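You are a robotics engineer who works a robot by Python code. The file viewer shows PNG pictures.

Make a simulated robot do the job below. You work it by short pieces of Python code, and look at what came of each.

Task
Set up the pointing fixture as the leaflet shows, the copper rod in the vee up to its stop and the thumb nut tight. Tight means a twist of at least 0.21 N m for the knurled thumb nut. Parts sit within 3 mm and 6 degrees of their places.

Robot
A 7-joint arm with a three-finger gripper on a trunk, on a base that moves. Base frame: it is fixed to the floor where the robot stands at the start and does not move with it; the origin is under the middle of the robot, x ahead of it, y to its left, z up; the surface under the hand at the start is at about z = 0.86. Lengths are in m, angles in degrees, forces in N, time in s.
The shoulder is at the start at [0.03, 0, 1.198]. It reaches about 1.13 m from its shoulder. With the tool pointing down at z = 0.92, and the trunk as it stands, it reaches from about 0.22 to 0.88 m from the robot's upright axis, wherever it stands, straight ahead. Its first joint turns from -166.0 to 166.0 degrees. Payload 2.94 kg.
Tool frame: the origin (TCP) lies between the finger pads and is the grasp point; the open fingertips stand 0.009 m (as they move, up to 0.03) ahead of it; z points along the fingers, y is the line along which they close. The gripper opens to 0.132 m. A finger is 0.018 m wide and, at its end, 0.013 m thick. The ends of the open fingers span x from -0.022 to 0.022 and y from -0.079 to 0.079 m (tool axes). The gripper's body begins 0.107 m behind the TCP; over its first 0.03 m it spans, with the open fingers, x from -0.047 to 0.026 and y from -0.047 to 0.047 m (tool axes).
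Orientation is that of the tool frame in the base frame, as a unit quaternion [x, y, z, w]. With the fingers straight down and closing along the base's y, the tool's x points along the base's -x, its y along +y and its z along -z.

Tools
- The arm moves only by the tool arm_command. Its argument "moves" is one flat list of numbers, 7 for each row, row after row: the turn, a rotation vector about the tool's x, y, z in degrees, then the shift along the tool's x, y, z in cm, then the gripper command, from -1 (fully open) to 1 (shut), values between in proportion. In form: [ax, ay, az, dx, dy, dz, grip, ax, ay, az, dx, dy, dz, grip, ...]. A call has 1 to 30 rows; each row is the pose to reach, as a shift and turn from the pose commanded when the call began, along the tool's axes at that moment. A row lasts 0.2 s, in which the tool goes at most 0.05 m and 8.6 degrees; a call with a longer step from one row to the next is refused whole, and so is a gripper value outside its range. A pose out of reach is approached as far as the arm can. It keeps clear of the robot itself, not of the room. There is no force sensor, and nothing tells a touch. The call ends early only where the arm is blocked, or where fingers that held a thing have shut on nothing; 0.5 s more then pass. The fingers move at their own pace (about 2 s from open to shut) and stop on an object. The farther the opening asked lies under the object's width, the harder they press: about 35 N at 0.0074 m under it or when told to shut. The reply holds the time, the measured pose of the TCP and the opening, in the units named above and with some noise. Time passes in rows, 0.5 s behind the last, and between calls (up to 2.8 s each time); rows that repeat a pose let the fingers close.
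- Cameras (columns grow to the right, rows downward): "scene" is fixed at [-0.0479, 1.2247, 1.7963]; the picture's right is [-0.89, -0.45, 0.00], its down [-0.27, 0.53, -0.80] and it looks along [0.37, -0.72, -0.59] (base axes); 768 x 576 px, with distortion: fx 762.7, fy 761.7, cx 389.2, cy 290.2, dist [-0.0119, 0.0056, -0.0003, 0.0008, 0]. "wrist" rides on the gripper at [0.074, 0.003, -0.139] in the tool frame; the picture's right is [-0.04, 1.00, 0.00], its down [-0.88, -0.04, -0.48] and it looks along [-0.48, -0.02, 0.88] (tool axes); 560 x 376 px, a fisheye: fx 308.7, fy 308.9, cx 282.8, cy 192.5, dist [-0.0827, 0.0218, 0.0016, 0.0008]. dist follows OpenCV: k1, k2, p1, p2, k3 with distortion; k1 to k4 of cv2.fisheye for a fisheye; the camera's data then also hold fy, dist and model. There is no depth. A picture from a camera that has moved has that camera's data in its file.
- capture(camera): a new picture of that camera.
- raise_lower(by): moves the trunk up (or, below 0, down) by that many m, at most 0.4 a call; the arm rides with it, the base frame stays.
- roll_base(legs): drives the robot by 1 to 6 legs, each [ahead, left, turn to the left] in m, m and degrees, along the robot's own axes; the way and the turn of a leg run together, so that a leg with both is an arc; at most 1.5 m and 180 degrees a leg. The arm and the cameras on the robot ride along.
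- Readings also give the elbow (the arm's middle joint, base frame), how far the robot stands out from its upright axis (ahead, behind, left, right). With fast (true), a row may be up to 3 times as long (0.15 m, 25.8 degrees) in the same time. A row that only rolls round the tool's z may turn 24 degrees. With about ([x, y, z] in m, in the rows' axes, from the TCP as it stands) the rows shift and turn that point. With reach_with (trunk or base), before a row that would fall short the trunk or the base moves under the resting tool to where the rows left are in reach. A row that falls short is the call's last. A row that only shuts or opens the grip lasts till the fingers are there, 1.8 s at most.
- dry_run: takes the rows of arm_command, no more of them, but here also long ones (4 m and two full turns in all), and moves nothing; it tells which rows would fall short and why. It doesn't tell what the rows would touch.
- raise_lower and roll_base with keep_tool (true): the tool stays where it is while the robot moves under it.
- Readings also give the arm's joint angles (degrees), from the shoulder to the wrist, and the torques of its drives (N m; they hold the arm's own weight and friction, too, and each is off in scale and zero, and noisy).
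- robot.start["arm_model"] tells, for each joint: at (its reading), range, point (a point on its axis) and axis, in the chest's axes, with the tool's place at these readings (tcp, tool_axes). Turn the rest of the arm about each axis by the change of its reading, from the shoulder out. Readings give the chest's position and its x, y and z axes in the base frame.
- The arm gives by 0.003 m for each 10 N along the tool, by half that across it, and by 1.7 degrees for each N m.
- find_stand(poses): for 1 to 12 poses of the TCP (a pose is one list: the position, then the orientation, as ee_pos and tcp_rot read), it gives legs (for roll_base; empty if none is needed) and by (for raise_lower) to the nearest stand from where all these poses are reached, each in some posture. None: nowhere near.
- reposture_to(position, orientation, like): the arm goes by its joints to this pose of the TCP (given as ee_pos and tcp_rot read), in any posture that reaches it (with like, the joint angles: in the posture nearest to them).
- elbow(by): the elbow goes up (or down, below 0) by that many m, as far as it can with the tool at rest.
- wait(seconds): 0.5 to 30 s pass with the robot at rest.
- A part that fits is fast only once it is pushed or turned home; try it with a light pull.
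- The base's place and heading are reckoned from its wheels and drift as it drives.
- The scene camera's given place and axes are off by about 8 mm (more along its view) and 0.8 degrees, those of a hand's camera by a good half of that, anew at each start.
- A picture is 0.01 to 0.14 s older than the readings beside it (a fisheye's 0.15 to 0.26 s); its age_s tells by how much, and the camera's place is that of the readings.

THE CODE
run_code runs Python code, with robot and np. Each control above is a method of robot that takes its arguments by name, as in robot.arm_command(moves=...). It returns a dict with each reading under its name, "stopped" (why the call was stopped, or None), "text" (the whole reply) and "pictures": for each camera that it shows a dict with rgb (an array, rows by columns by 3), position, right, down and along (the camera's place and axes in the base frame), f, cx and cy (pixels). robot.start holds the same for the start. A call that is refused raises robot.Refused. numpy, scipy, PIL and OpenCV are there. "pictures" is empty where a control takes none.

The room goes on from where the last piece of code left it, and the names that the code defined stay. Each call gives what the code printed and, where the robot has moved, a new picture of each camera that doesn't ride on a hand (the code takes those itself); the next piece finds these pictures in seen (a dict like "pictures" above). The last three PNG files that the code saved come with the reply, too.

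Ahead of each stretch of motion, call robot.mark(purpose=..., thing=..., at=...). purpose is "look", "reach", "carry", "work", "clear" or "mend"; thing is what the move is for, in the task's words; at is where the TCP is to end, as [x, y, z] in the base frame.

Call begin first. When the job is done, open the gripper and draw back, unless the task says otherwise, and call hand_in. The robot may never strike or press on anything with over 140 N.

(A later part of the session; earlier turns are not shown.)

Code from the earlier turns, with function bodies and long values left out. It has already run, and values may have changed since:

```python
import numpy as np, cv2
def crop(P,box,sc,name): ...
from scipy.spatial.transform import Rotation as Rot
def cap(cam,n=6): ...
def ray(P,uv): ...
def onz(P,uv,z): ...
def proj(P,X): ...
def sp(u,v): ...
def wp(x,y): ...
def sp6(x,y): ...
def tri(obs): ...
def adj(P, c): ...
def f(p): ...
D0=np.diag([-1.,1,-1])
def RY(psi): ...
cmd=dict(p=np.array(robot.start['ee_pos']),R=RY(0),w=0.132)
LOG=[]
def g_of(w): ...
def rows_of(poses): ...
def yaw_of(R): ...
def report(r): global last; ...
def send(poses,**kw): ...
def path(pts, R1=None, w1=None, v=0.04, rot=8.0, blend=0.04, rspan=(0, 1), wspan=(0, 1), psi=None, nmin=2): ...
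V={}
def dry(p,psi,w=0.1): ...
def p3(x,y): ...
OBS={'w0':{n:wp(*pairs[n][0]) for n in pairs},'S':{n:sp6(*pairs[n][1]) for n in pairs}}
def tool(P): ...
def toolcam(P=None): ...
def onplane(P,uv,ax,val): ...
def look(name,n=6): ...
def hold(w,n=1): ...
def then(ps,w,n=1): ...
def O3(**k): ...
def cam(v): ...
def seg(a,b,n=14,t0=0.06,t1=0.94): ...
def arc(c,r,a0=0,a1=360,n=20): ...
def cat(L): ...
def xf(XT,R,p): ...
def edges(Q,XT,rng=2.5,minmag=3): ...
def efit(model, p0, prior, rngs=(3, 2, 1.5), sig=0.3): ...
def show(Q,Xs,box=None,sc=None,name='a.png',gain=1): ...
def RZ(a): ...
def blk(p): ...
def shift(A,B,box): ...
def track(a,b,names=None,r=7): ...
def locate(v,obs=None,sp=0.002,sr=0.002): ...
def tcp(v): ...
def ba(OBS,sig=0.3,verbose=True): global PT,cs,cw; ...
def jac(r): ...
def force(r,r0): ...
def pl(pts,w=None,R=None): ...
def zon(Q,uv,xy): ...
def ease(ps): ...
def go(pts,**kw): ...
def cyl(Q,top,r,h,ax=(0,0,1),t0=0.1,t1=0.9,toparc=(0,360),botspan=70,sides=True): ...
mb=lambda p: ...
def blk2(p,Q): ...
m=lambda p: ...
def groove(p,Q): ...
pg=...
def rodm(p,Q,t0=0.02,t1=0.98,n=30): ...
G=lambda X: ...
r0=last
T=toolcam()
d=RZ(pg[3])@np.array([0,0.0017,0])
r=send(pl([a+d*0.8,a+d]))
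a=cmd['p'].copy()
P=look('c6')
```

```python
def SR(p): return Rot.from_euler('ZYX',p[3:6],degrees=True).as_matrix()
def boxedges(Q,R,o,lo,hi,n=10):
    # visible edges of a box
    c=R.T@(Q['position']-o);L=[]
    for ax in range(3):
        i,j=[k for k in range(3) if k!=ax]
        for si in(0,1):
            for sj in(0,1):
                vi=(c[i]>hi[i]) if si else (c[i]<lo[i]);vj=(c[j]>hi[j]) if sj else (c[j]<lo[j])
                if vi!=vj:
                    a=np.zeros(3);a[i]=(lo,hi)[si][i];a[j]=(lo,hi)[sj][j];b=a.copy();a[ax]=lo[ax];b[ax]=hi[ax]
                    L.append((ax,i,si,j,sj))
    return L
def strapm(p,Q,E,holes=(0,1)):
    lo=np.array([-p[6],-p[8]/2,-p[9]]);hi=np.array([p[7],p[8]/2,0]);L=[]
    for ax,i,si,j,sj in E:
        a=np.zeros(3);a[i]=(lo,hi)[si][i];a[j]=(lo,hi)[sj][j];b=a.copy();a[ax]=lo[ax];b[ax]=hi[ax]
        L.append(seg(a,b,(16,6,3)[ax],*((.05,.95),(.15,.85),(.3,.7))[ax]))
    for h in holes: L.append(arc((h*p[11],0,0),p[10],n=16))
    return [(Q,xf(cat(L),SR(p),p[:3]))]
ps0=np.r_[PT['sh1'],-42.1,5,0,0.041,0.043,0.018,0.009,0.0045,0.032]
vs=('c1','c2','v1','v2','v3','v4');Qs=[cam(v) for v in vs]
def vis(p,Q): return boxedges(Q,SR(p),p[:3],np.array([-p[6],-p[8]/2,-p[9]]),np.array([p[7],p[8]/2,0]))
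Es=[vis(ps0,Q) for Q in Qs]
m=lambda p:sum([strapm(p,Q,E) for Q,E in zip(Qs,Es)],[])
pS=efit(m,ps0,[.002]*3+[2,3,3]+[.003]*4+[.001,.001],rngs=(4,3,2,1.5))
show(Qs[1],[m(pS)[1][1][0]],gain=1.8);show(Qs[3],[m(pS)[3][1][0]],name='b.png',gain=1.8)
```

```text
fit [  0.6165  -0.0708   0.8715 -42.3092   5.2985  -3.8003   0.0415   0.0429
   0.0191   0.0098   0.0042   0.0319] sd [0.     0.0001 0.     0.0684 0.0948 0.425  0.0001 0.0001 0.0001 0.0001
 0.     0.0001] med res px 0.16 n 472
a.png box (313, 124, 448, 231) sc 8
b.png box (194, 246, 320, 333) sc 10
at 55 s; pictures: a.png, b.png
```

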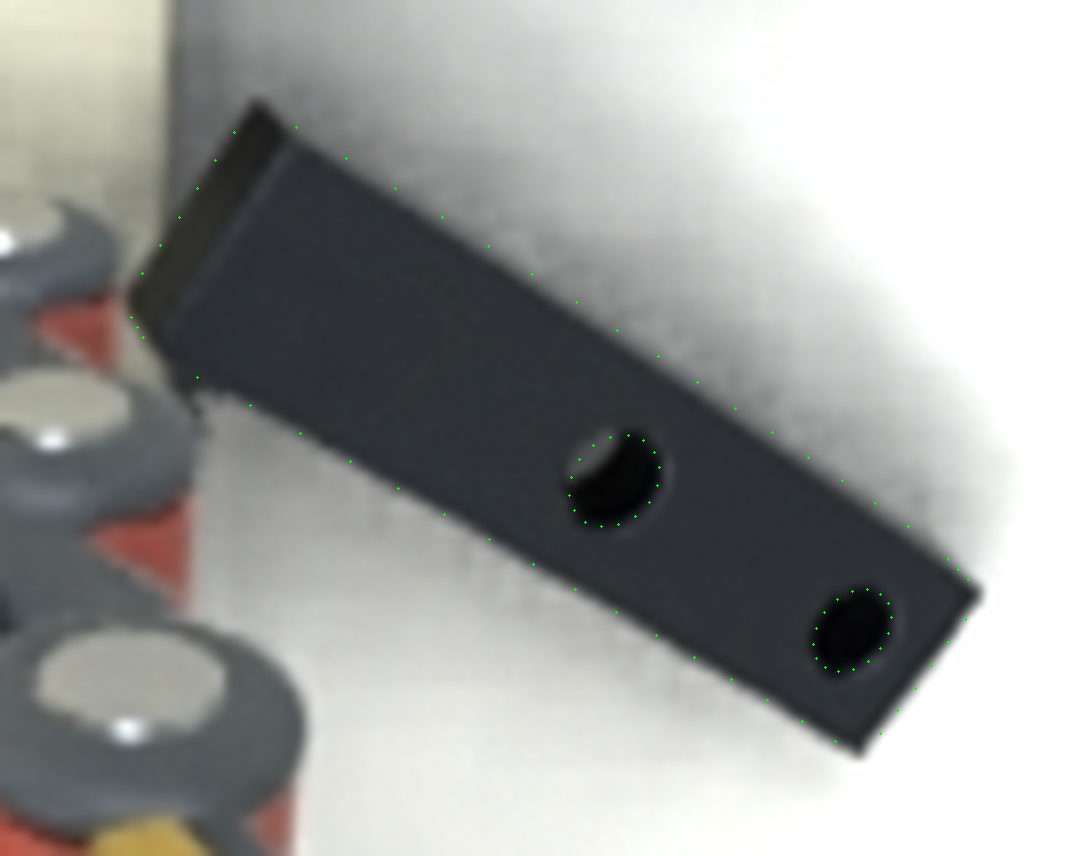

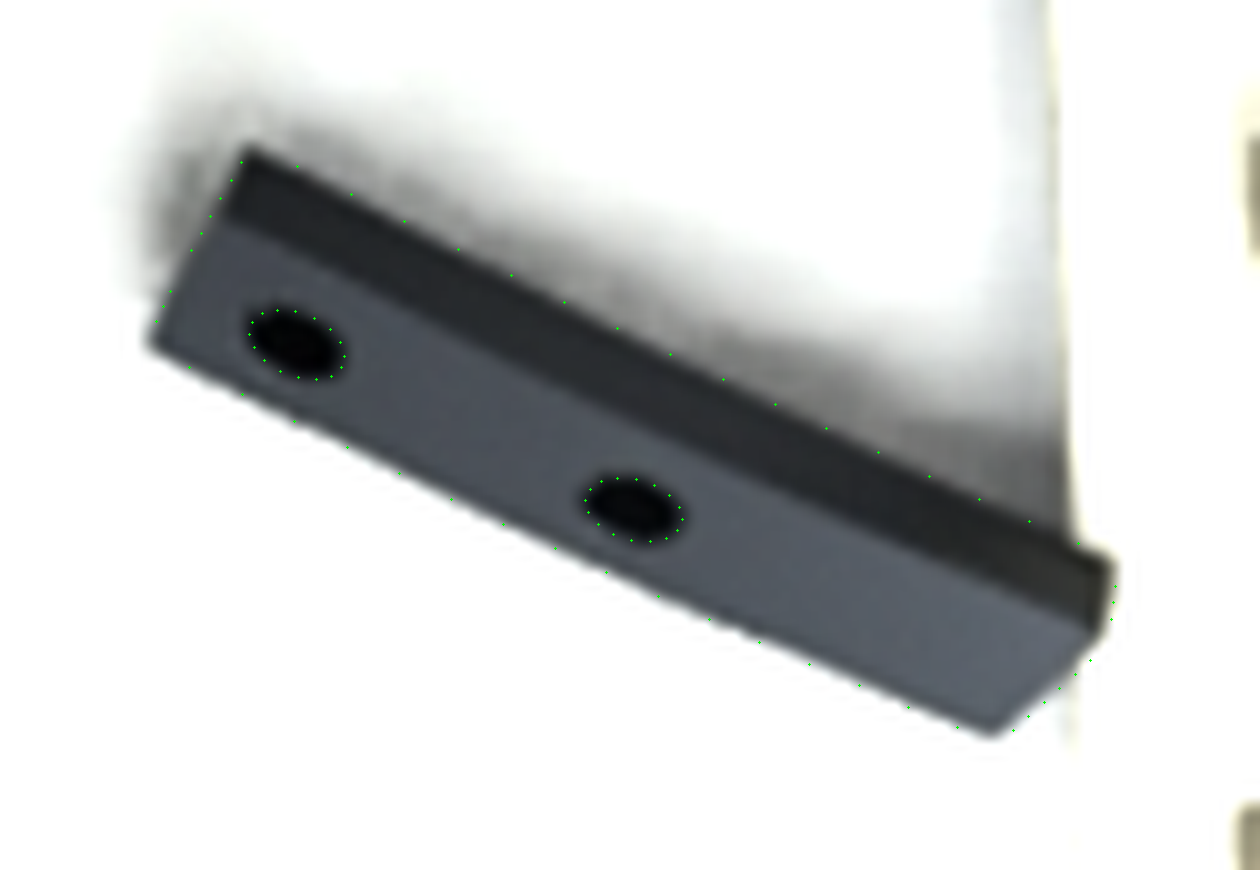

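```python
OFF=np.array([-0.0005,0,0.0022])
Rs=Rot.from_euler('ZYX',[-42.3,5.2,0],degrees=True).as_matrix()
gs=pS[:3]+Rs@[0.008,0,0.0215];hs=gs+Rs@[0,0,0.022]-OFF
a=cmd['p'].copy()
robot.mark(purpose='reach',thing='black strap clamp',at=[float(v) for v in gs])
go([[a[0],a[1],0.985],[hs[0]+0.003,hs[1]-0.003,0.975],hs],R1=Rs@D0,w1=0.034,v=0.045,blend=0.03,rspan=(0.06,0.88),wspan=(0.1,0.5))
P=look('s1')
```

```text
15 rows
t 58.3 stop None ee [0.623, -0.0798, 0.9132] err mm [-2.8 -1.   1.3] rot err [-0.08  0.24 -0.18] yaw -42.48 w 0.0338
   q [9.0, 28.5, 30.0, 82.0, 4.1, 43.7, 30.4] tau [-0.7, -34.72, -23.33, -11.65, 0.07, 0.59, -0.19] base [0.0004, 0.0011, 0.0] chest [0.0062, 0.0006, 1.1985]
s1 tcp(cam) [ 0.6253 -0.0787  0.9134] err mm [-0.5  0.1  1.5] rot [-0.01  0.16 -0.21]
at 58 s; pictures: scene, w.png
```

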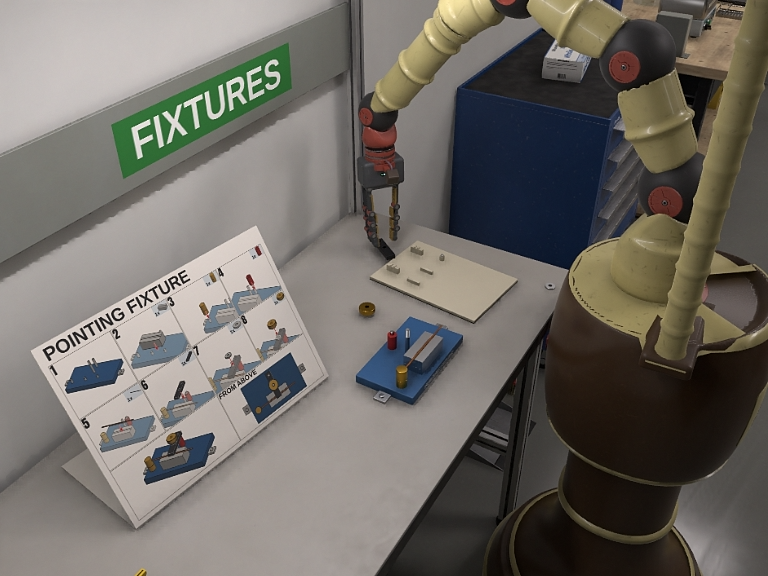

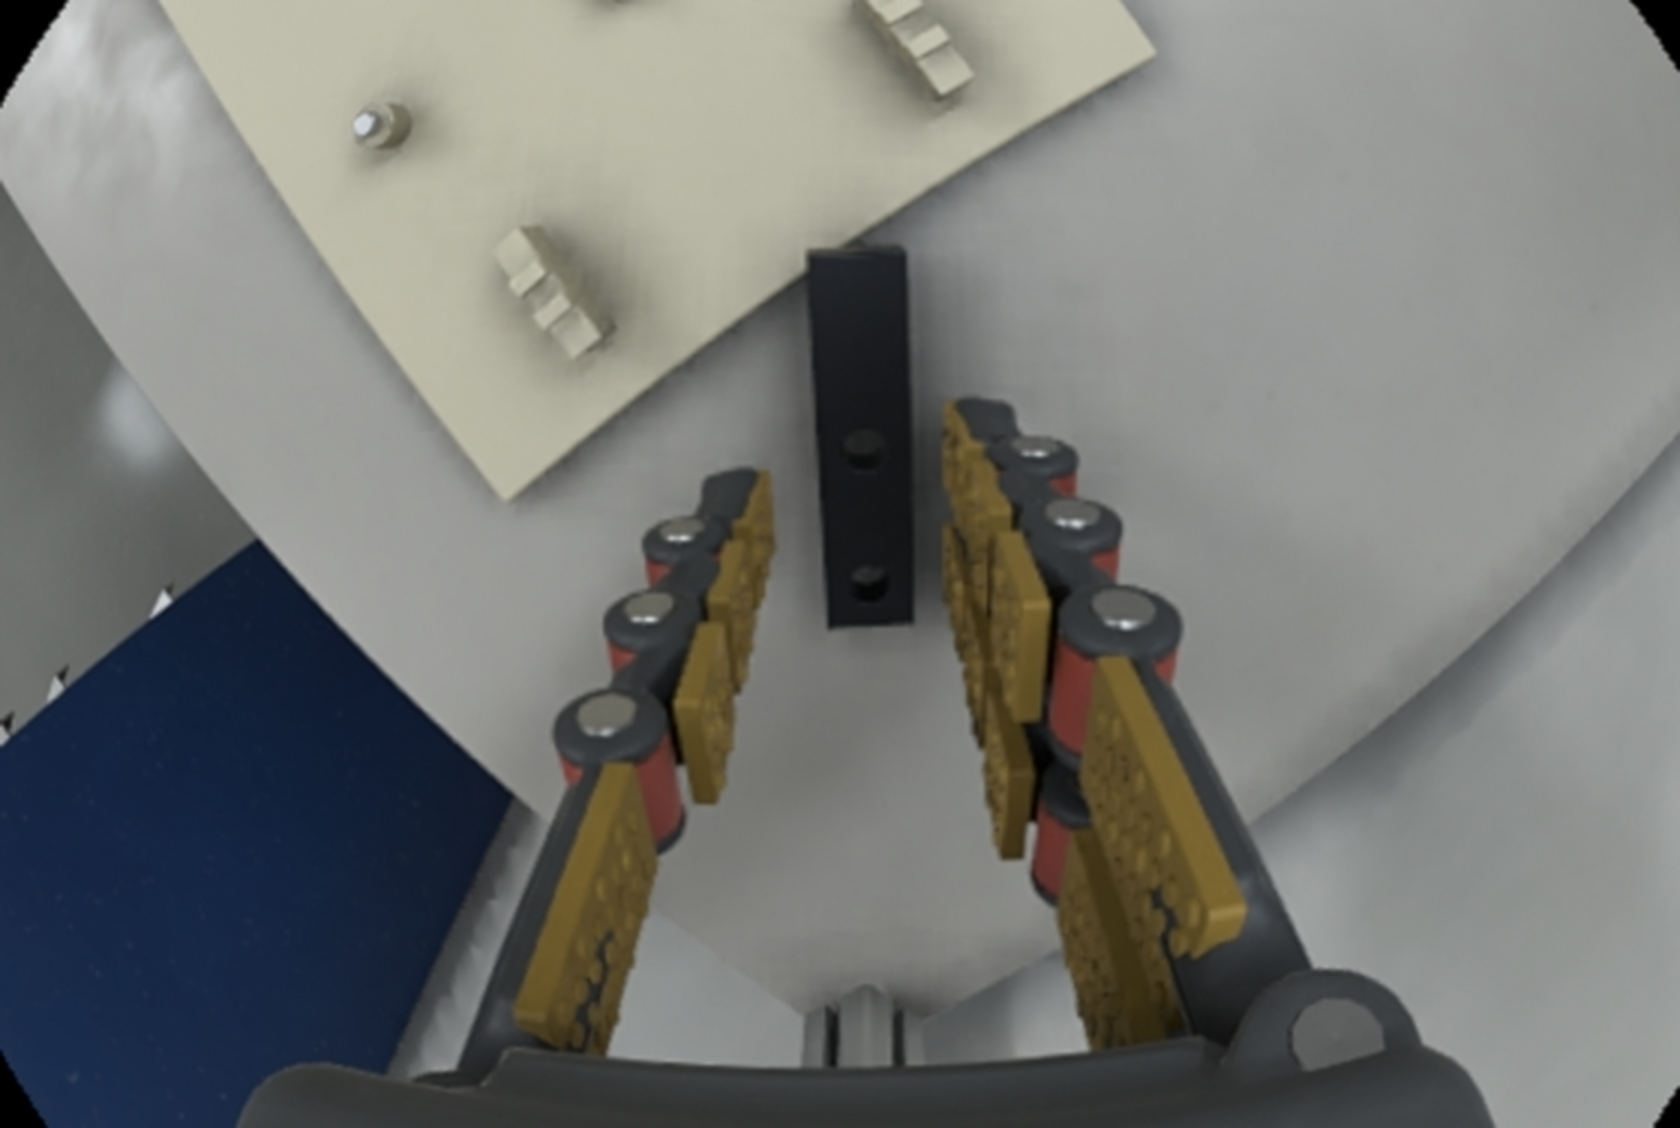

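```python
OBS['s1']=O3(matA=(507,502),matB=(1157,53),ball=(365,125),sh1=(865,449),sh2=(869,583))
locate('s1');p,R=tcp('s1');d=gs-p;print(d,Rs.T@d)
assert np.linalg.norm((Rs.T@d)[:2])<0.003
r0=last;a=cmd['p'].copy();lat=Rs@((Rs.T@d)*[1,1,0]);ax=d-lat
robot.mark(purpose='reach',thing='black strap clamp',at=[float(v) for v in gs])
r=send(then(pl([a+lat*0.7+ax*0.3,a+lat+ax*0.7,a+lat+ax*0.93,a+d]),0.009));force(r,r0)
P=look('s2')
```

```text
s1 tcp [ 0.6238 -0.0799  0.9124] vs cmd mm [-1.97 -1.04  0.47] rot [-0.08  0.13 -0.19] res 0.5599486528664812
[-0.      0.0024 -0.0202] [ 0.0002  0.0018 -0.0202]
t 60.4 stop None ee [0.6255, -0.0766, 0.8941] err mm [-0.3 -0.1  2.3] rot err [-0.08  0.24 -0.18] yaw -42.48 w 0.0198
   q [8.7, 30.2, 30.5, 81.2, 4.2, 42.3, 30.5] tau [-1.13, -35.67, -23.22, -11.15, -0.07, 0.43, -0.1] base [0.0004, 0.0011, 0.0] chest [0.0064, 0.0007, 1.1985]
   force on tool [ 0.4 -0.2 -0.1] moment [0.26 0.16 0.07]
s2 tcp(cam) [ 0.6251 -0.0767  0.8944] err mm [-0.7 -0.3  2.7] rot [-0.02  0.34 -0.19]
at 60 s; pictures: scene, w.png
```

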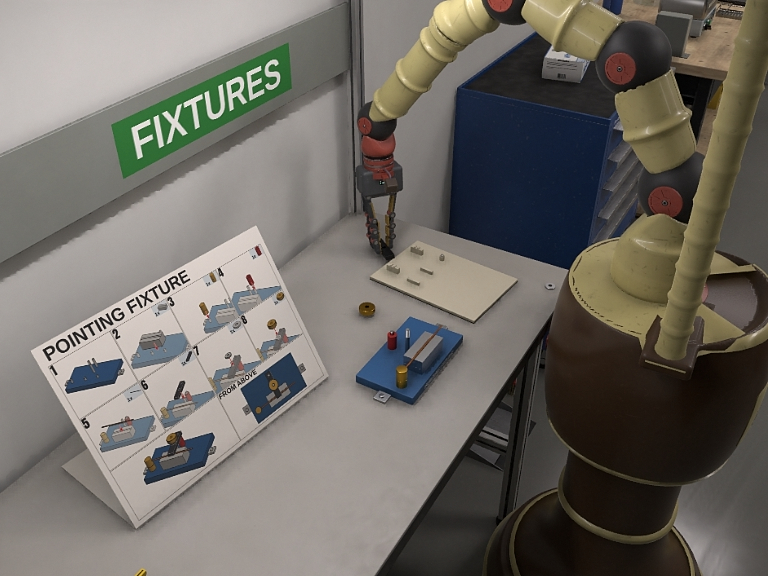

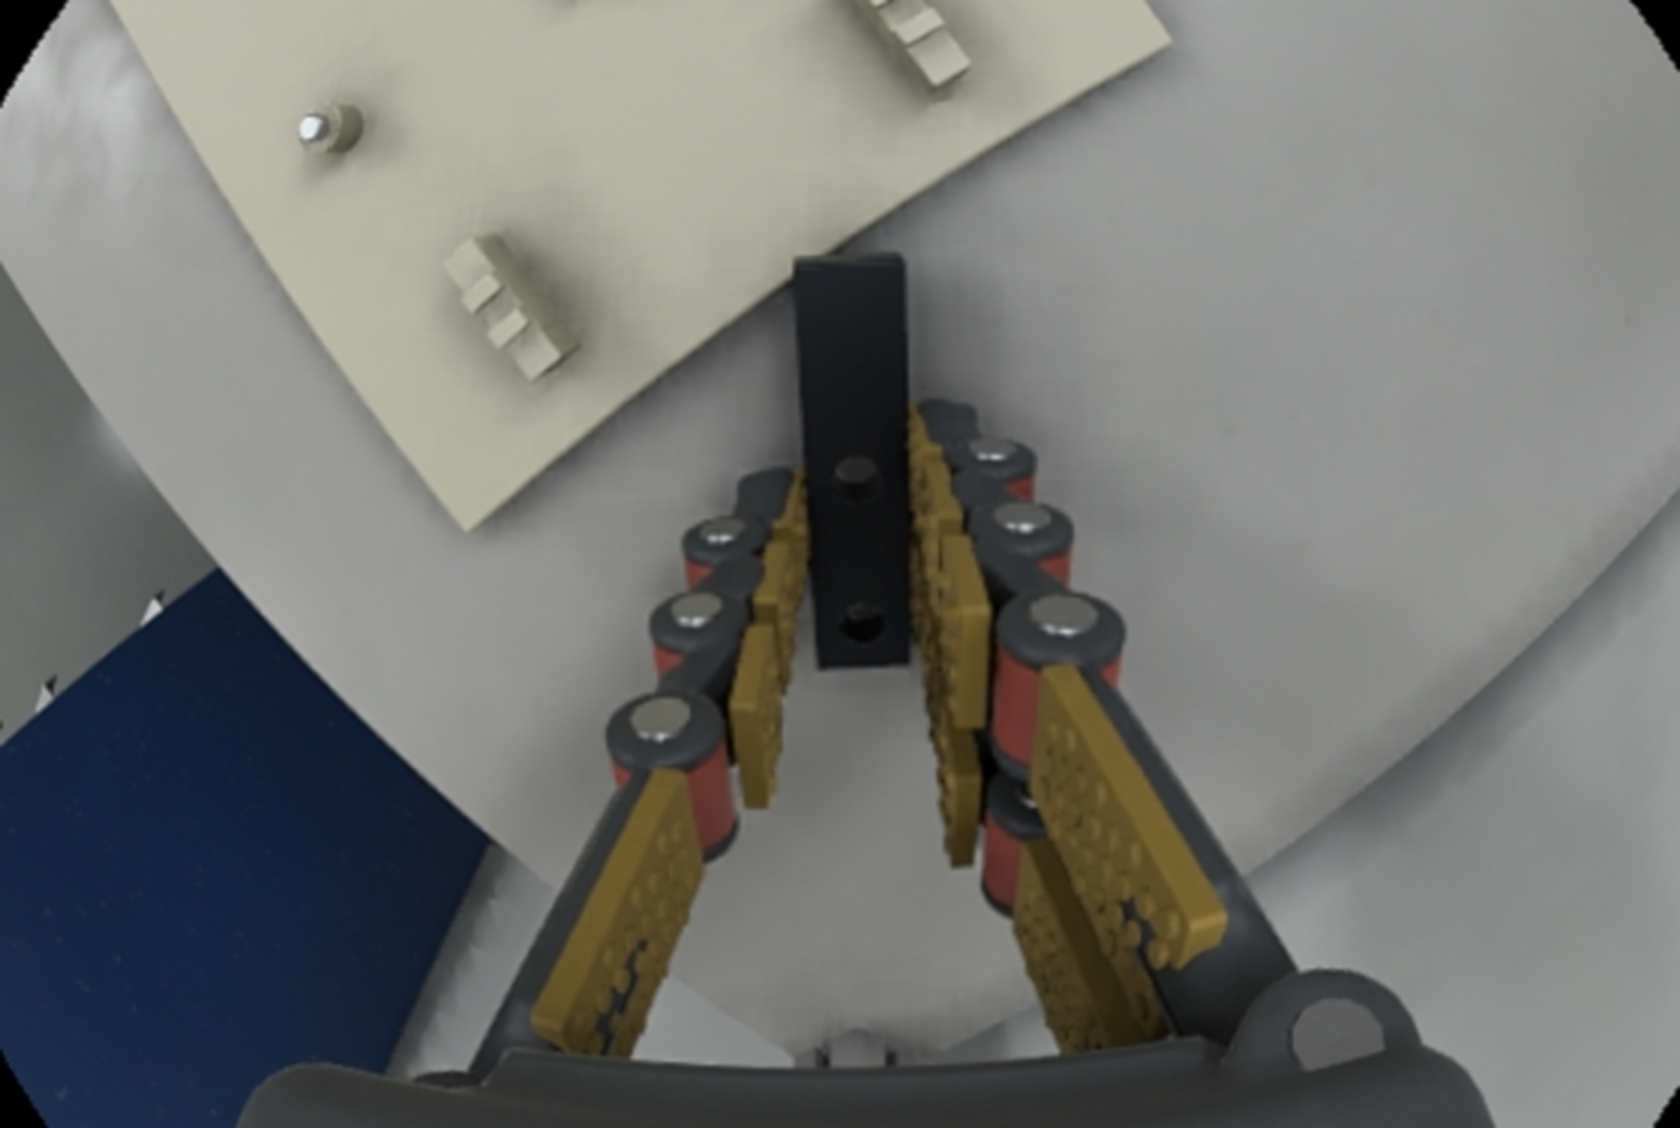

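```python
OBS['s2']=O3(matA=(468,532),matB=(1172,43),ball=(312,127))
locate('s2')
a=cmd['p'].copy()
robot.mark(purpose='carry',thing='black strap clamp',at=[0.4207,0.2377,0.938])
go([[a[0],a[1],0.985],[0.421,0.2365,0.99],[0.421,0.2365,0.965]],psi=-3.5,v=0.045,blend=0.04,rspan=(0.08,0.85))
P=look('s3');V['Ss3']=cap('scene',4);crop(V['Ss3'],(370,295,460,385),10,'b.png')
```

```text
s2 tcp [ 0.6253 -0.0775  0.894 ] vs cmd mm [-0.52 -1.08  2.19] rot [-0.06  0.3  -0.12] res 0.9702783439322502
15 rows
t 63.9 stop None ee [0.4203, 0.2364, 0.9676] err mm [-0.7 -0.1  2.6] rot err [-0.   -0.11 -0.05] yaw -3.55 w 0.0198
   q [-31.2, 4.2, 36.6, 106.8, 0.0, 32.2, 34.8] tau [-1.36, -23.41, -20.52, -11.37, -0.12, 0.34, -0.06] base [0.0004, 0.0011, 0.0] chest [0.0058, 0.004, 1.1982]
s3 tcp(cam) [0.4202 0.2353 0.9673] err mm [-0.8 -1.2  2.3] rot [-0.09  0.1  -0.13]
at 64 s; pictures: scene, w.png, b.png
```

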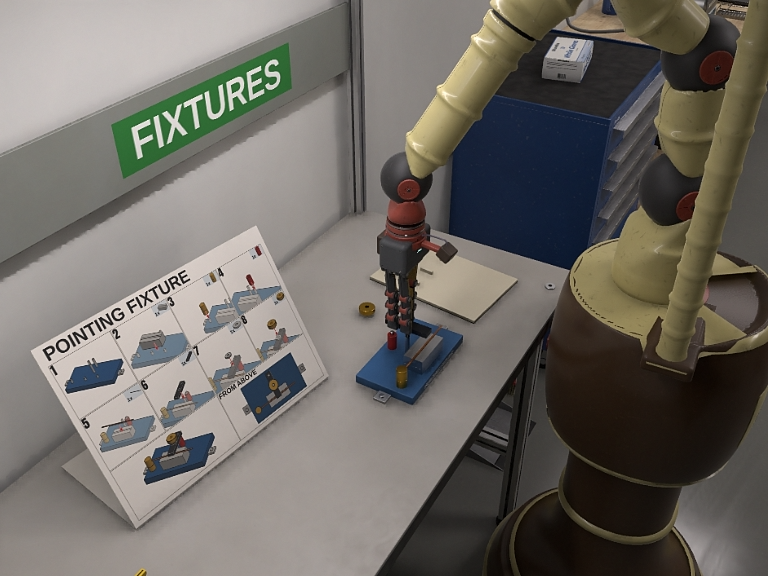

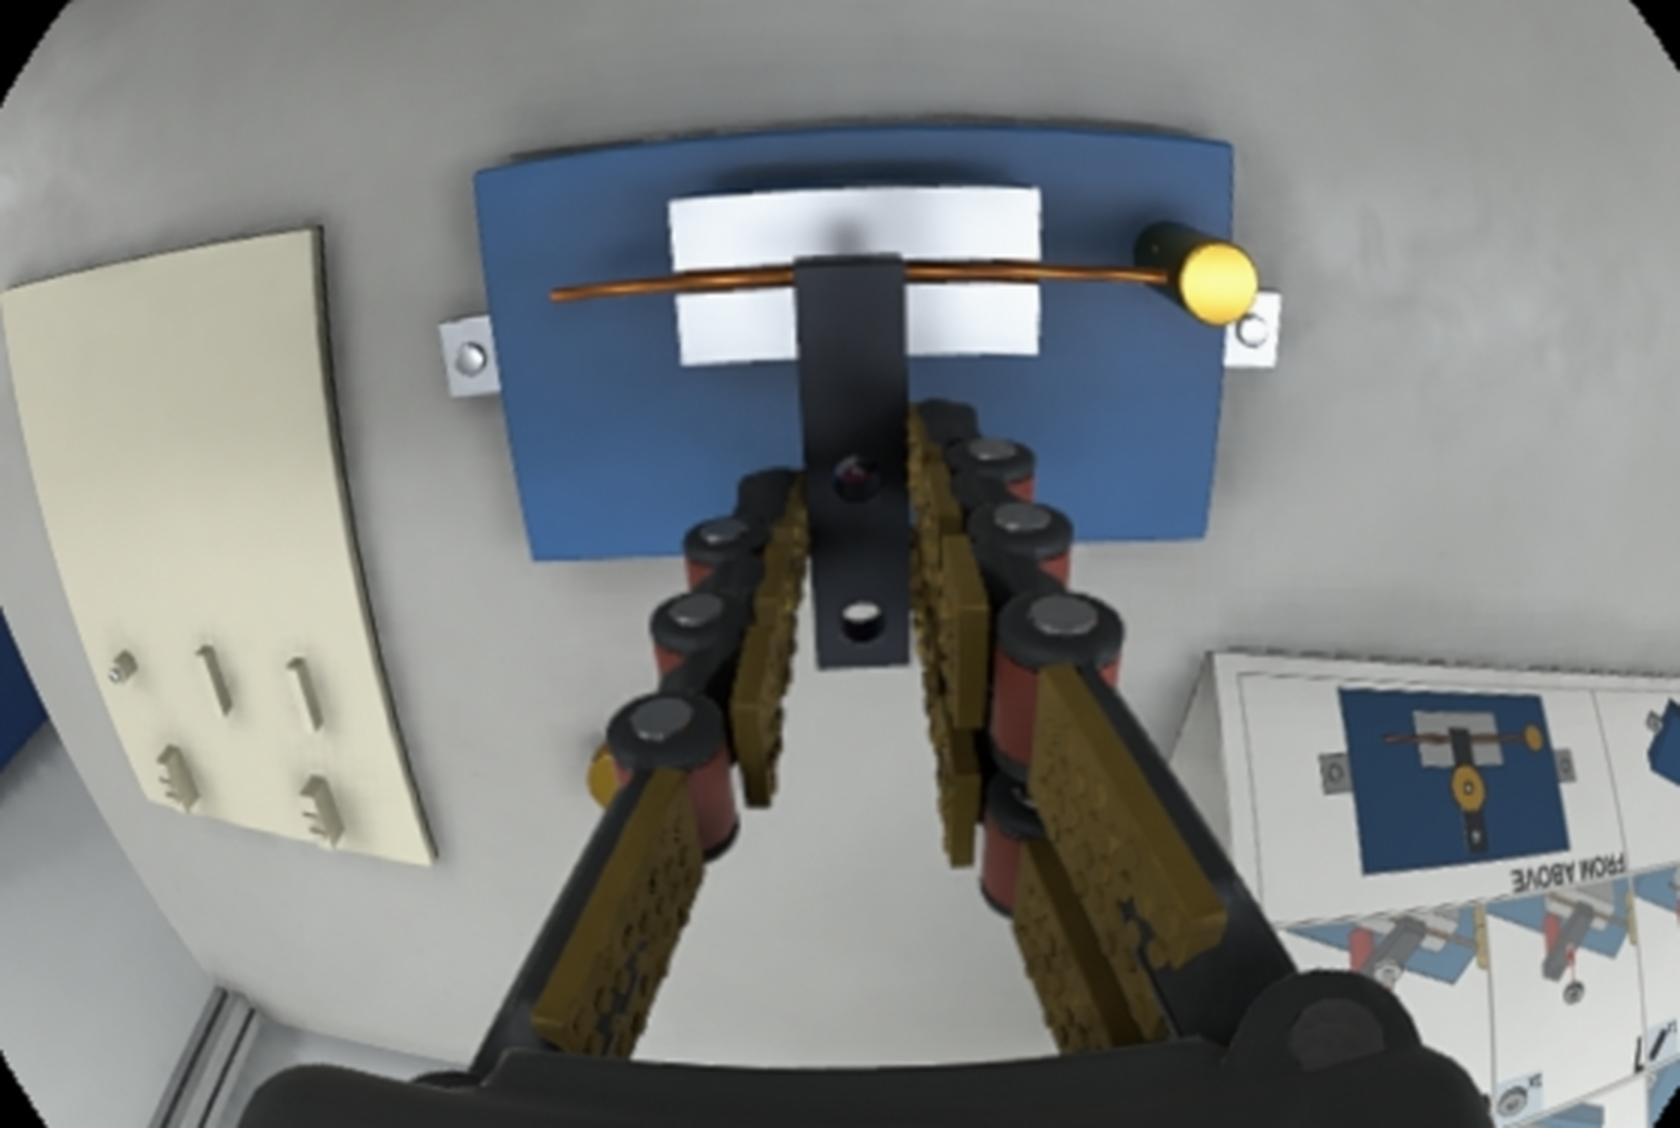

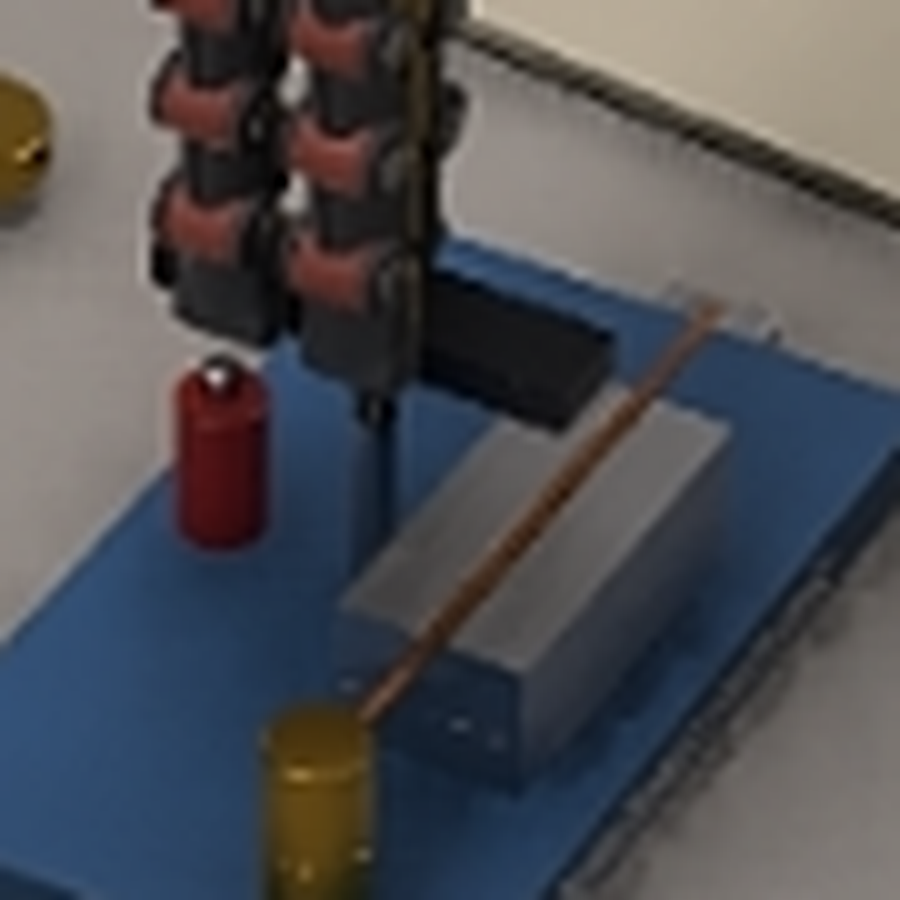

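```python
OBS['s3']=O3(pNm=(474,175),pNp=(1233,145),pFm=(532,561),pFp=(1205,538),bolt1=(469,359),bolt2=(1253,331),matB=(431,866),matA=(148,799),ball=(115,677))
locate('s3');Q=cam('s3');p,R=tcp('s3')
# refit the strap's size with the first picture from above as well
Qs=[cam(v) for v in vs+('s1',)];Es=[vis(pS,q) for q in Qs]
pS2=efit(lambda q:sum([strapm(q,Qq,E) for Qq,E in zip(Qs,Es)],[]),pS,[.002]*3+[2,3,3]+[.003]*4+[.001,.001],rngs=(2,1.5))
Q2=cam('s2');p2,R2=tcp('s2')
q0=pS2.copy();q0[5]=0
E=vis(q0,Q2);q2=efit(lambda q:strapm(q,Q2,E),q0,[.002,.002,.0005,2,.5,.5]+[.0002]*6)
oT=R2.T@(q2[:3]-p2);print('hole in tool',oT)
q0=np.r_[p+R@oT,-3.6,0,0,pS2[6:]]
E=vis(q0,Q);q3=efit(lambda q:strapm(q,Q,E),q0,[.002,.002,.0005,2,.5,.5]+[.0002]*6)
h1=q3[:3]+SR(q3)@[0,0,-0.01];h2=q3[:3]+SR(q3)@[0.032,0,-0.01]
print(h1,PT['stud'],h2,PT['heel'])
show(Q,[strapm(q3,Q,E)[0][1][0],arc(PT['stud'],.004)[0]],gain=2)
```

```text
s3 tcp [0.4202 0.2363 0.9667] vs cmd mm [-0.85 -0.21  1.68] rot [-0.12  0.12 -0.15] res 0.4716514064266448
fit [  0.6165  -0.0707   0.8715 -42.4406   5.1553  -4.7674   0.0414   0.0429
   0.0194   0.0097   0.0043   0.032 ] sd [0.     0.     0.     0.0484 0.0866 0.2795 0.0001 0.0001 0.0001 0.0001
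 0.     0.0001] med res px 0.19 n 550
fit [  0.6171  -0.0699   0.8717 -42.6644   5.1838  -0.3457   0.0415   0.043
   0.0197   0.0097   0.0045   0.0319] sd [0.0001 0.0001 0.0005 0.0808 0.3517 0.5917 0.0002 0.0002 0.0001 0.0002
 0.0001 0.0002] med res px 0.18 n 74
hole in tool [0.0091 0.0003 0.0232]
fit [ 0.4112  0.237   0.9438 -3.7804  0.4595 -0.7818  0.0416  0.043   0.0197
  0.0097  0.0046  0.0319] sd [0.0002 0.     0.0005 0.0857 0.4401 1.0649 0.0002 0.0002 0.0001 0.0002
 0.0001 0.0001] med res px 0.14 n 79
[0.4111 0.2369 0.9338] [0.4122 0.2382 0.9301] [0.443  0.2348 0.9335] [0.4441 0.2362 0.9118]
a.png box (248, 69, 318, 237) sc 5
at 64 s; pictures: a.png
```

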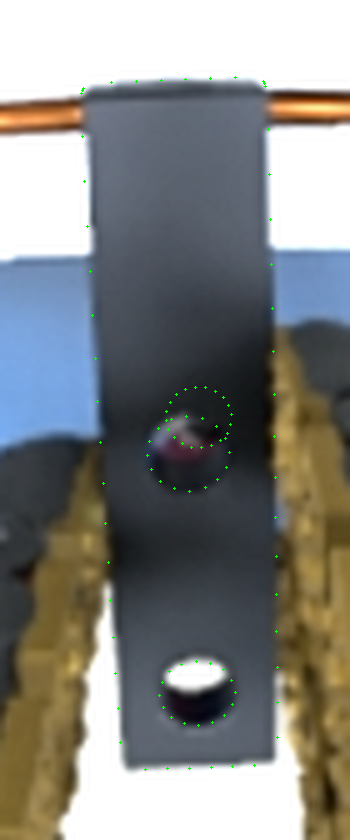

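```python
r0=last
robot.mark(purpose='carry',thing='black strap clamp',at=[0.4213,0.2376,0.939])
x,y=0.4221,0.2378
r=send(pl([[x,y,z] for z in(0.9645,0.963,0.961,0.9585,0.956)],R=RY(-3.3)))
F=force(r,r0)
if F[2]<7:
    r=send(pl([[x,y,z] for z in(0.951,0.946,0.943,0.9405,0.9385,0.937)]));F=force(r,r0)
P=look('s4');V['Ss4']=cap('scene',4);crop(V['Ss4'],(370,295,460,385),10,'b.png')
```

```text
t 65.2 stop None ee [0.4207, 0.2374, 0.9596] err mm [-1.4 -0.4  3.6] rot err [-0.22  0.24 -0.25] yaw -3.55 w 0.0198
   q [-31.3, 5.4, 37.0, 106.1, 0.0, 31.5, 34.9] tau [-1.45, -24.94, -21.25, -11.34, -0.03, 0.16, -0.1] base [0.0004, 0.0011, 0.0] chest [0.0061, 0.004, 1.1982]
   force on tool [ 0.5 -0.2 -1.6] moment [-0.16  0.15 -0.04]
t 66.6 stop None ee [0.4217, 0.2388, 0.9403] err mm [-0.4  1.   3.3] rot err [-0.23  0.12 -0.25] yaw -3.55 w 0.0194
   q [-31.4, 7.2, 38.0, 105.3, -0.2, 29.6, 35.1] tau [-1.5, -24.46, -20.49, -12.74, 0.34, -1.13, -0.16] base [0.0003, 0.0011, 0.0] chest [0.0025, 0.0024, 1.1985]
   force on tool [-2.5 -3.5  3.9] moment [-0.42  0.1  -0.08]
s4 tcp(cam) [0.4208 0.2381 0.9406] err mm [-1.3  0.3  3.6] rot [-0.34  0.27 -0.2 ]
at 67 s; pictures: scene, w.png, b.png
```

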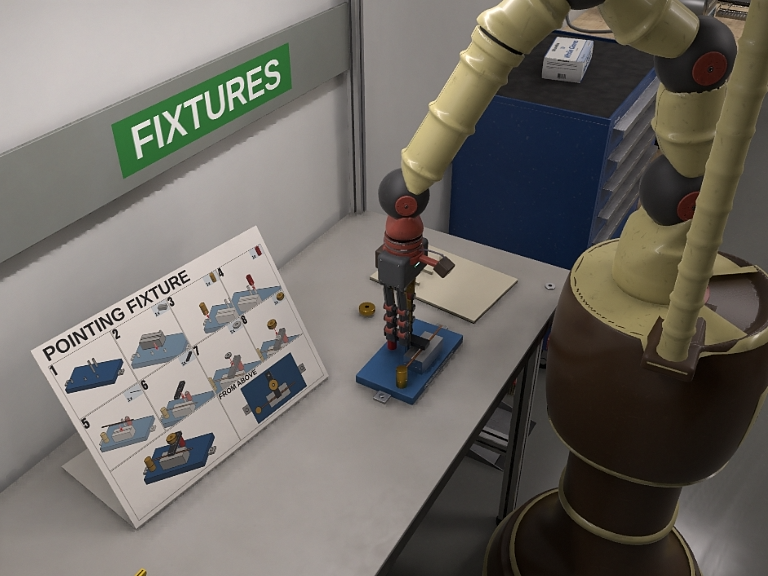

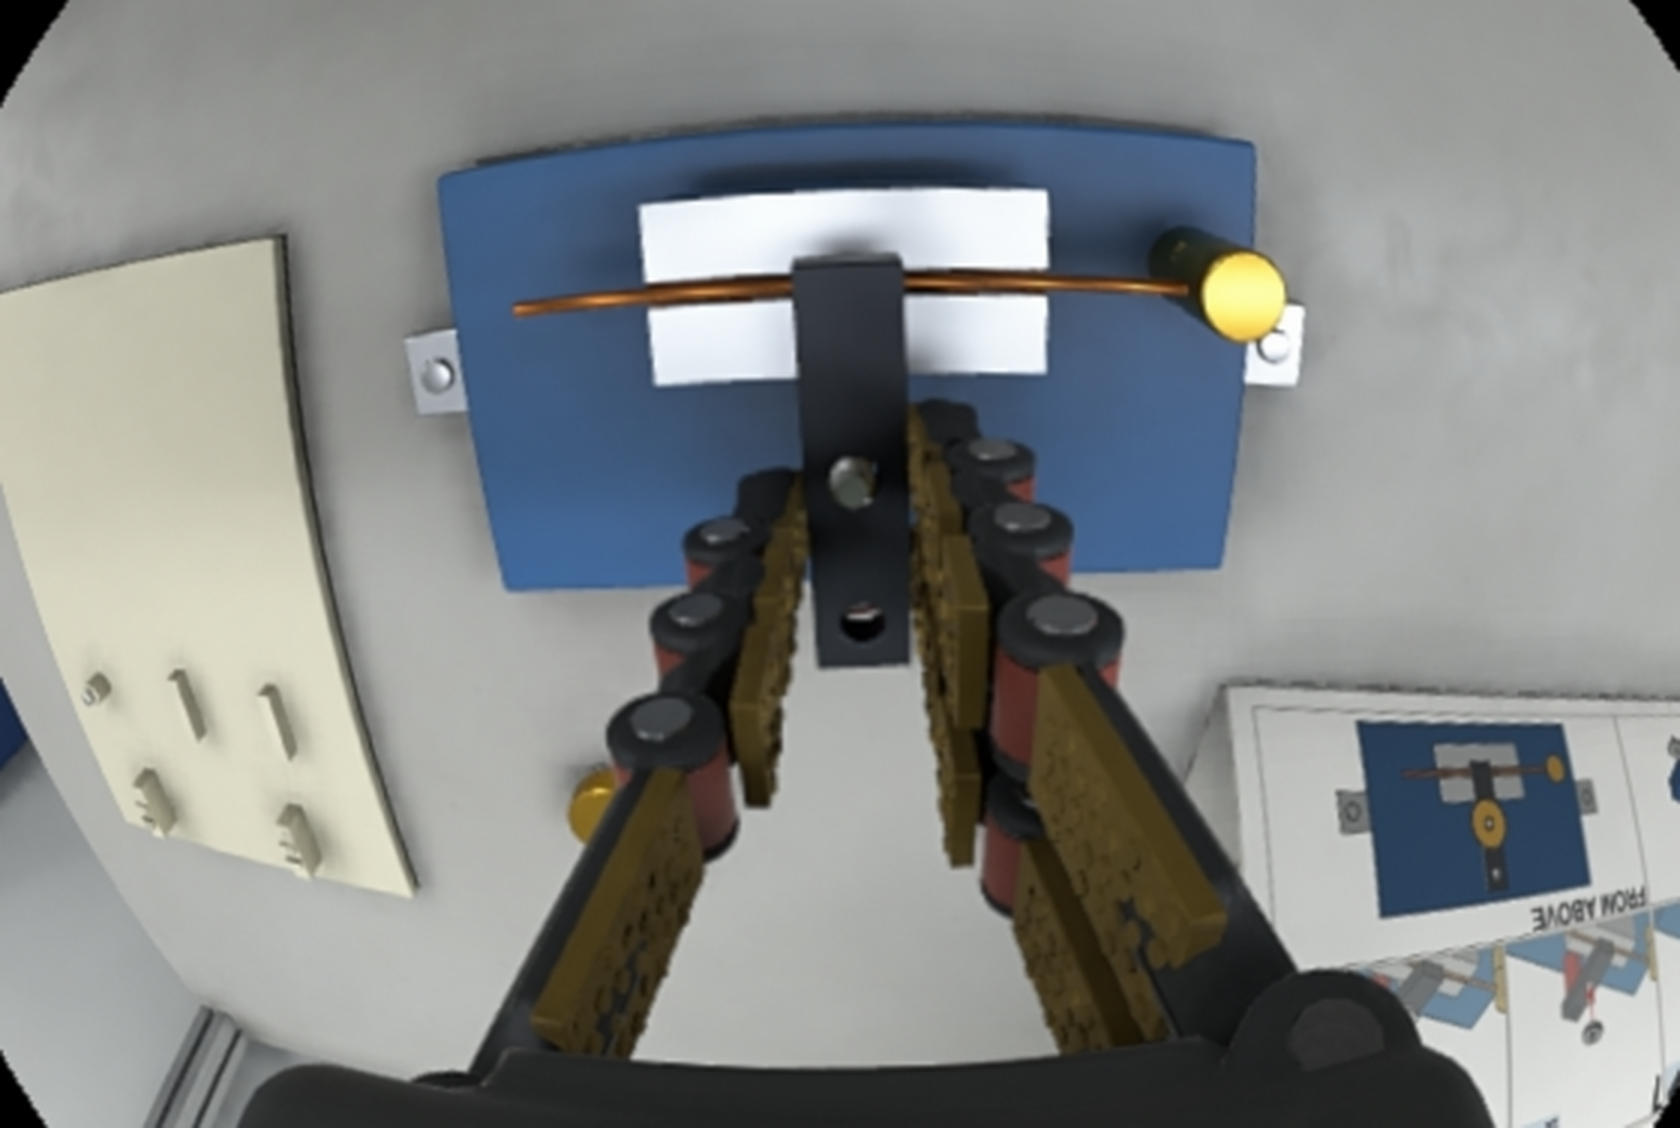

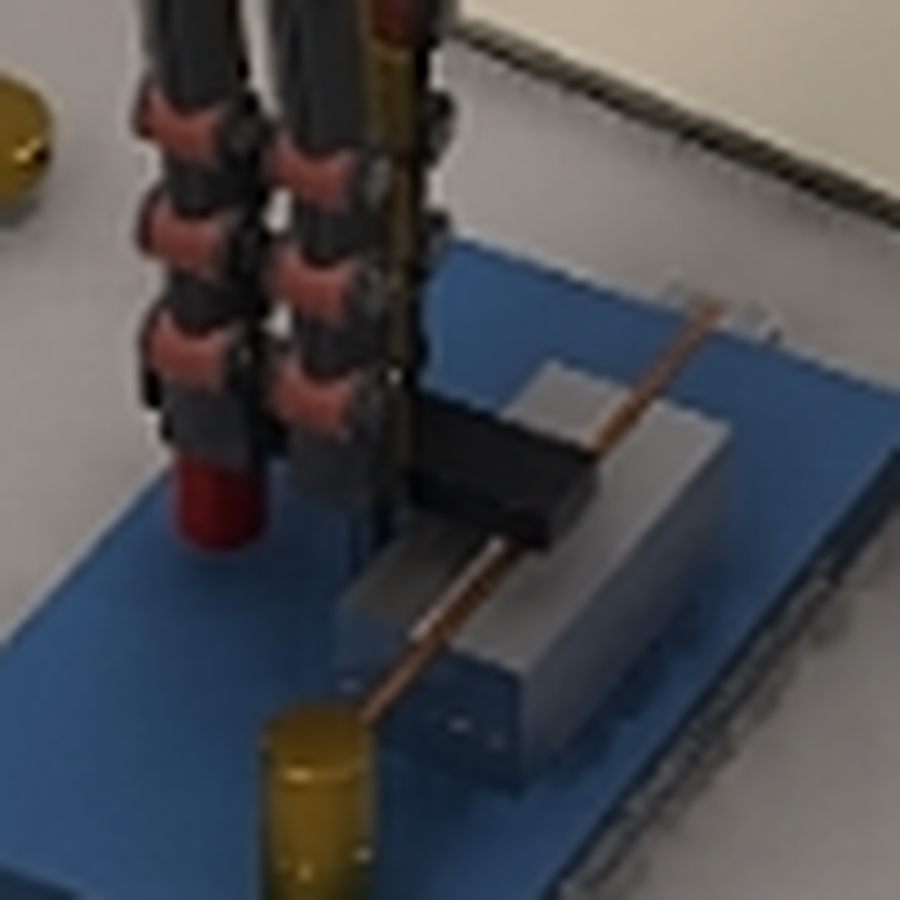

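```python
OBS['s4']=O3(pNm=(438,179),pNp=(1256,144),pFm=(504,591),pFp=(1222,568),bolt1=(435,375),bolt2=(1276,346),matB=(412,896),matA=(127,821),ball=(89,697))
locate('s4');Q=cam('s4');p,R=tcp('s4');print(p+R@oT)
P=look('s4b');print(np.abs(P['rgb']-V['s4']['rgb']).mean(),P['age_s'],V['Ss4']['age_s'])
show(Q,[arc(PT['stud'],.004)[0],arc(PT['heel'],.004)[0]],box=(250,130,320,235),gain=2)
Qs4=cam('Ss4')
def strapall(q): return strapm(q,Qs4,vis(q,Qs4))[0][1][0]
qq=q3.copy();qq[:3]=[0.4122,0.2382,0.9172]
show(Qs4,[strapall(qq)],box=(370,305,450,375),name='b.png',gain=1.5)
show(cam('Ss3'),[strapall(q3)],box=(370,305,450,375),name='w.png',gain=1.5)
```

```text
s4 tcp [0.4217 0.2386 0.9468] vs cmd mm [-0.41  0.83  9.76] rot [-0.38  0.35 -0.31] res 0.4889600056081349
[0.4125 0.2393 0.9236]
s4b tcp(cam) [0.4208 0.2381 0.9406] err mm [-1.3  0.3  3.6] rot [-0.34  0.27 -0.2 ]
2.6377263804457955 0.182 0.039
a.png box (250, 130, 320, 235) sc 8
b.png box (370, 305, 450, 375) sc 12
w.png box (370, 305, 450, 375) sc 12
at 67 s; pictures: a.png, b.png, w.png
```

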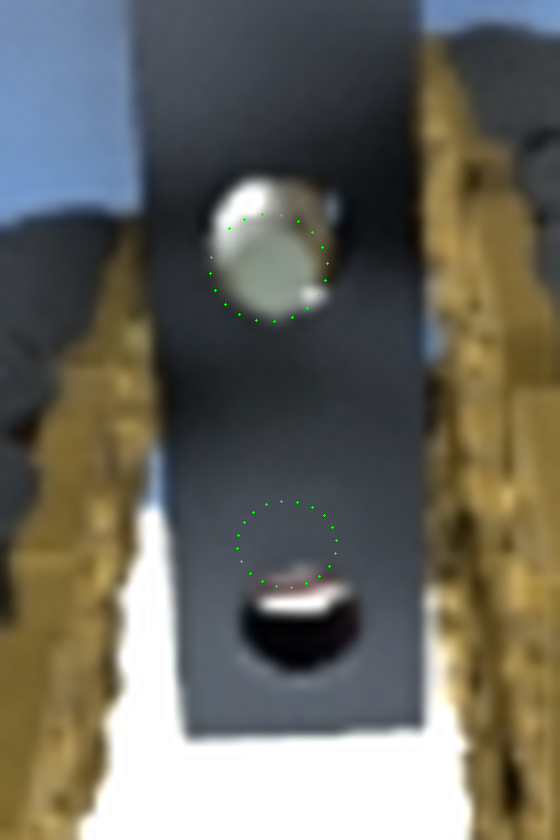

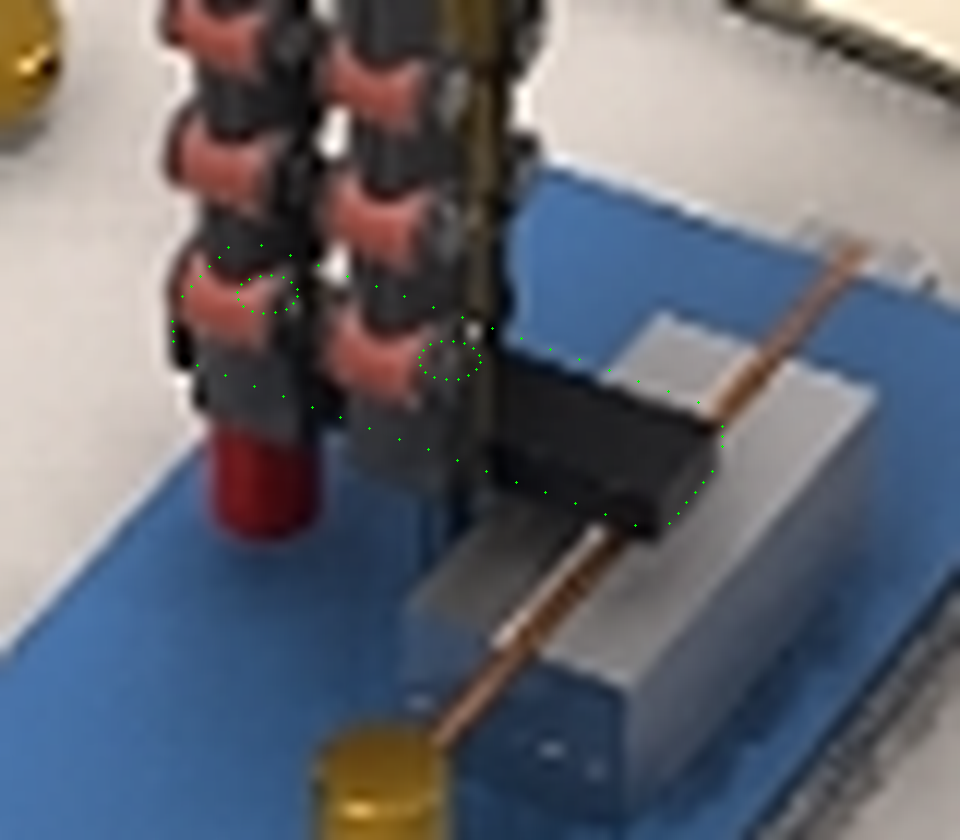

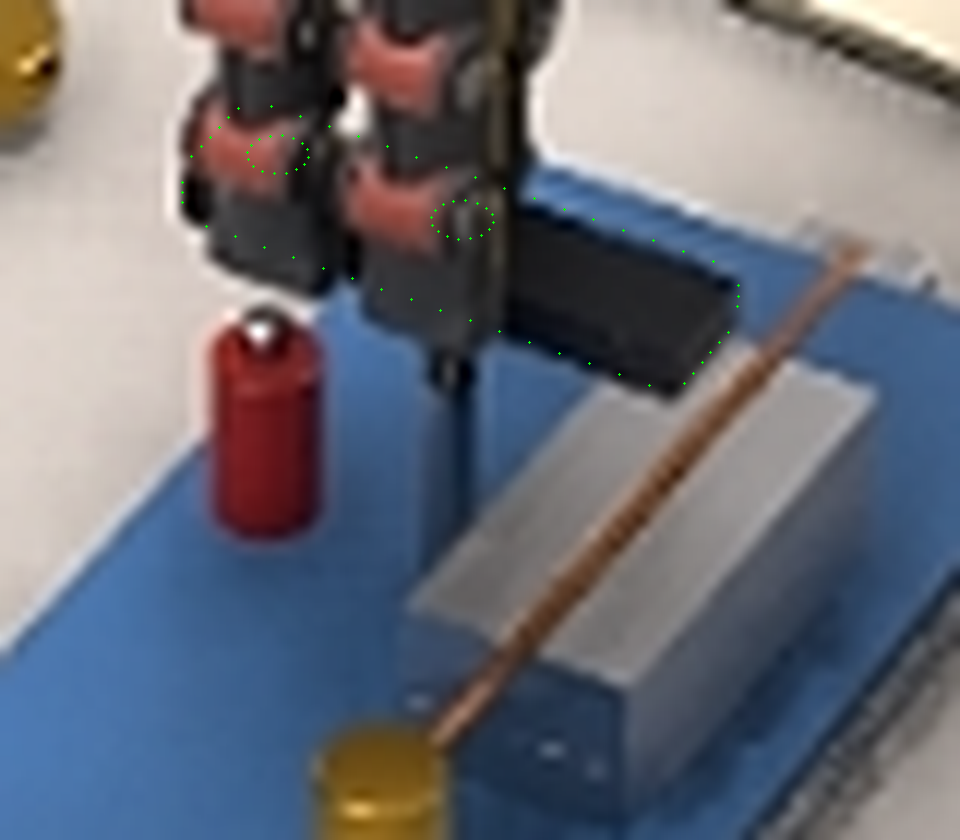

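```python
robot.mark(purpose='clear',thing='black strap clamp',at=[0.4213,0.2376,0.98])
x,y=0.4219,0.2371
r=send(pl([[x,y,0.937]])+pl([[x,y,0.937]],w=0.034));force(r,r0)
P=look('s5');V['Ss5']=cap('scene',4);crop(V['Ss5'],(370,295,460,385),10,'b.png')
```

```text
t 67.5 stop None ee [0.4212, 0.2374, 0.938] err mm [-0.7  0.3  1. ] rot err [-0.   -0.11 -0.14] yaw -3.44 w 0.0345
   q [-31.3, 6.7, 38.3, 105.8, -0.1, 28.8, 34.9] tau [-1.58, -24.96, -19.46, -9.27, -0.13, 0.17, -0.16] base [0.0004, 0.0011, 0.0] chest [0.0034, 0.0028, 1.1979]
   force on tool [2.1 0.8 0.8] moment [-0.32  0.48 -0.1 ]
s5 tcp(cam) [0.4201 0.2381 0.9392] err mm [-1.8  1.   2.2] rot [ 0.09 -0.06 -0.22]
at 68 s; pictures: scene, w.png, b.png
```

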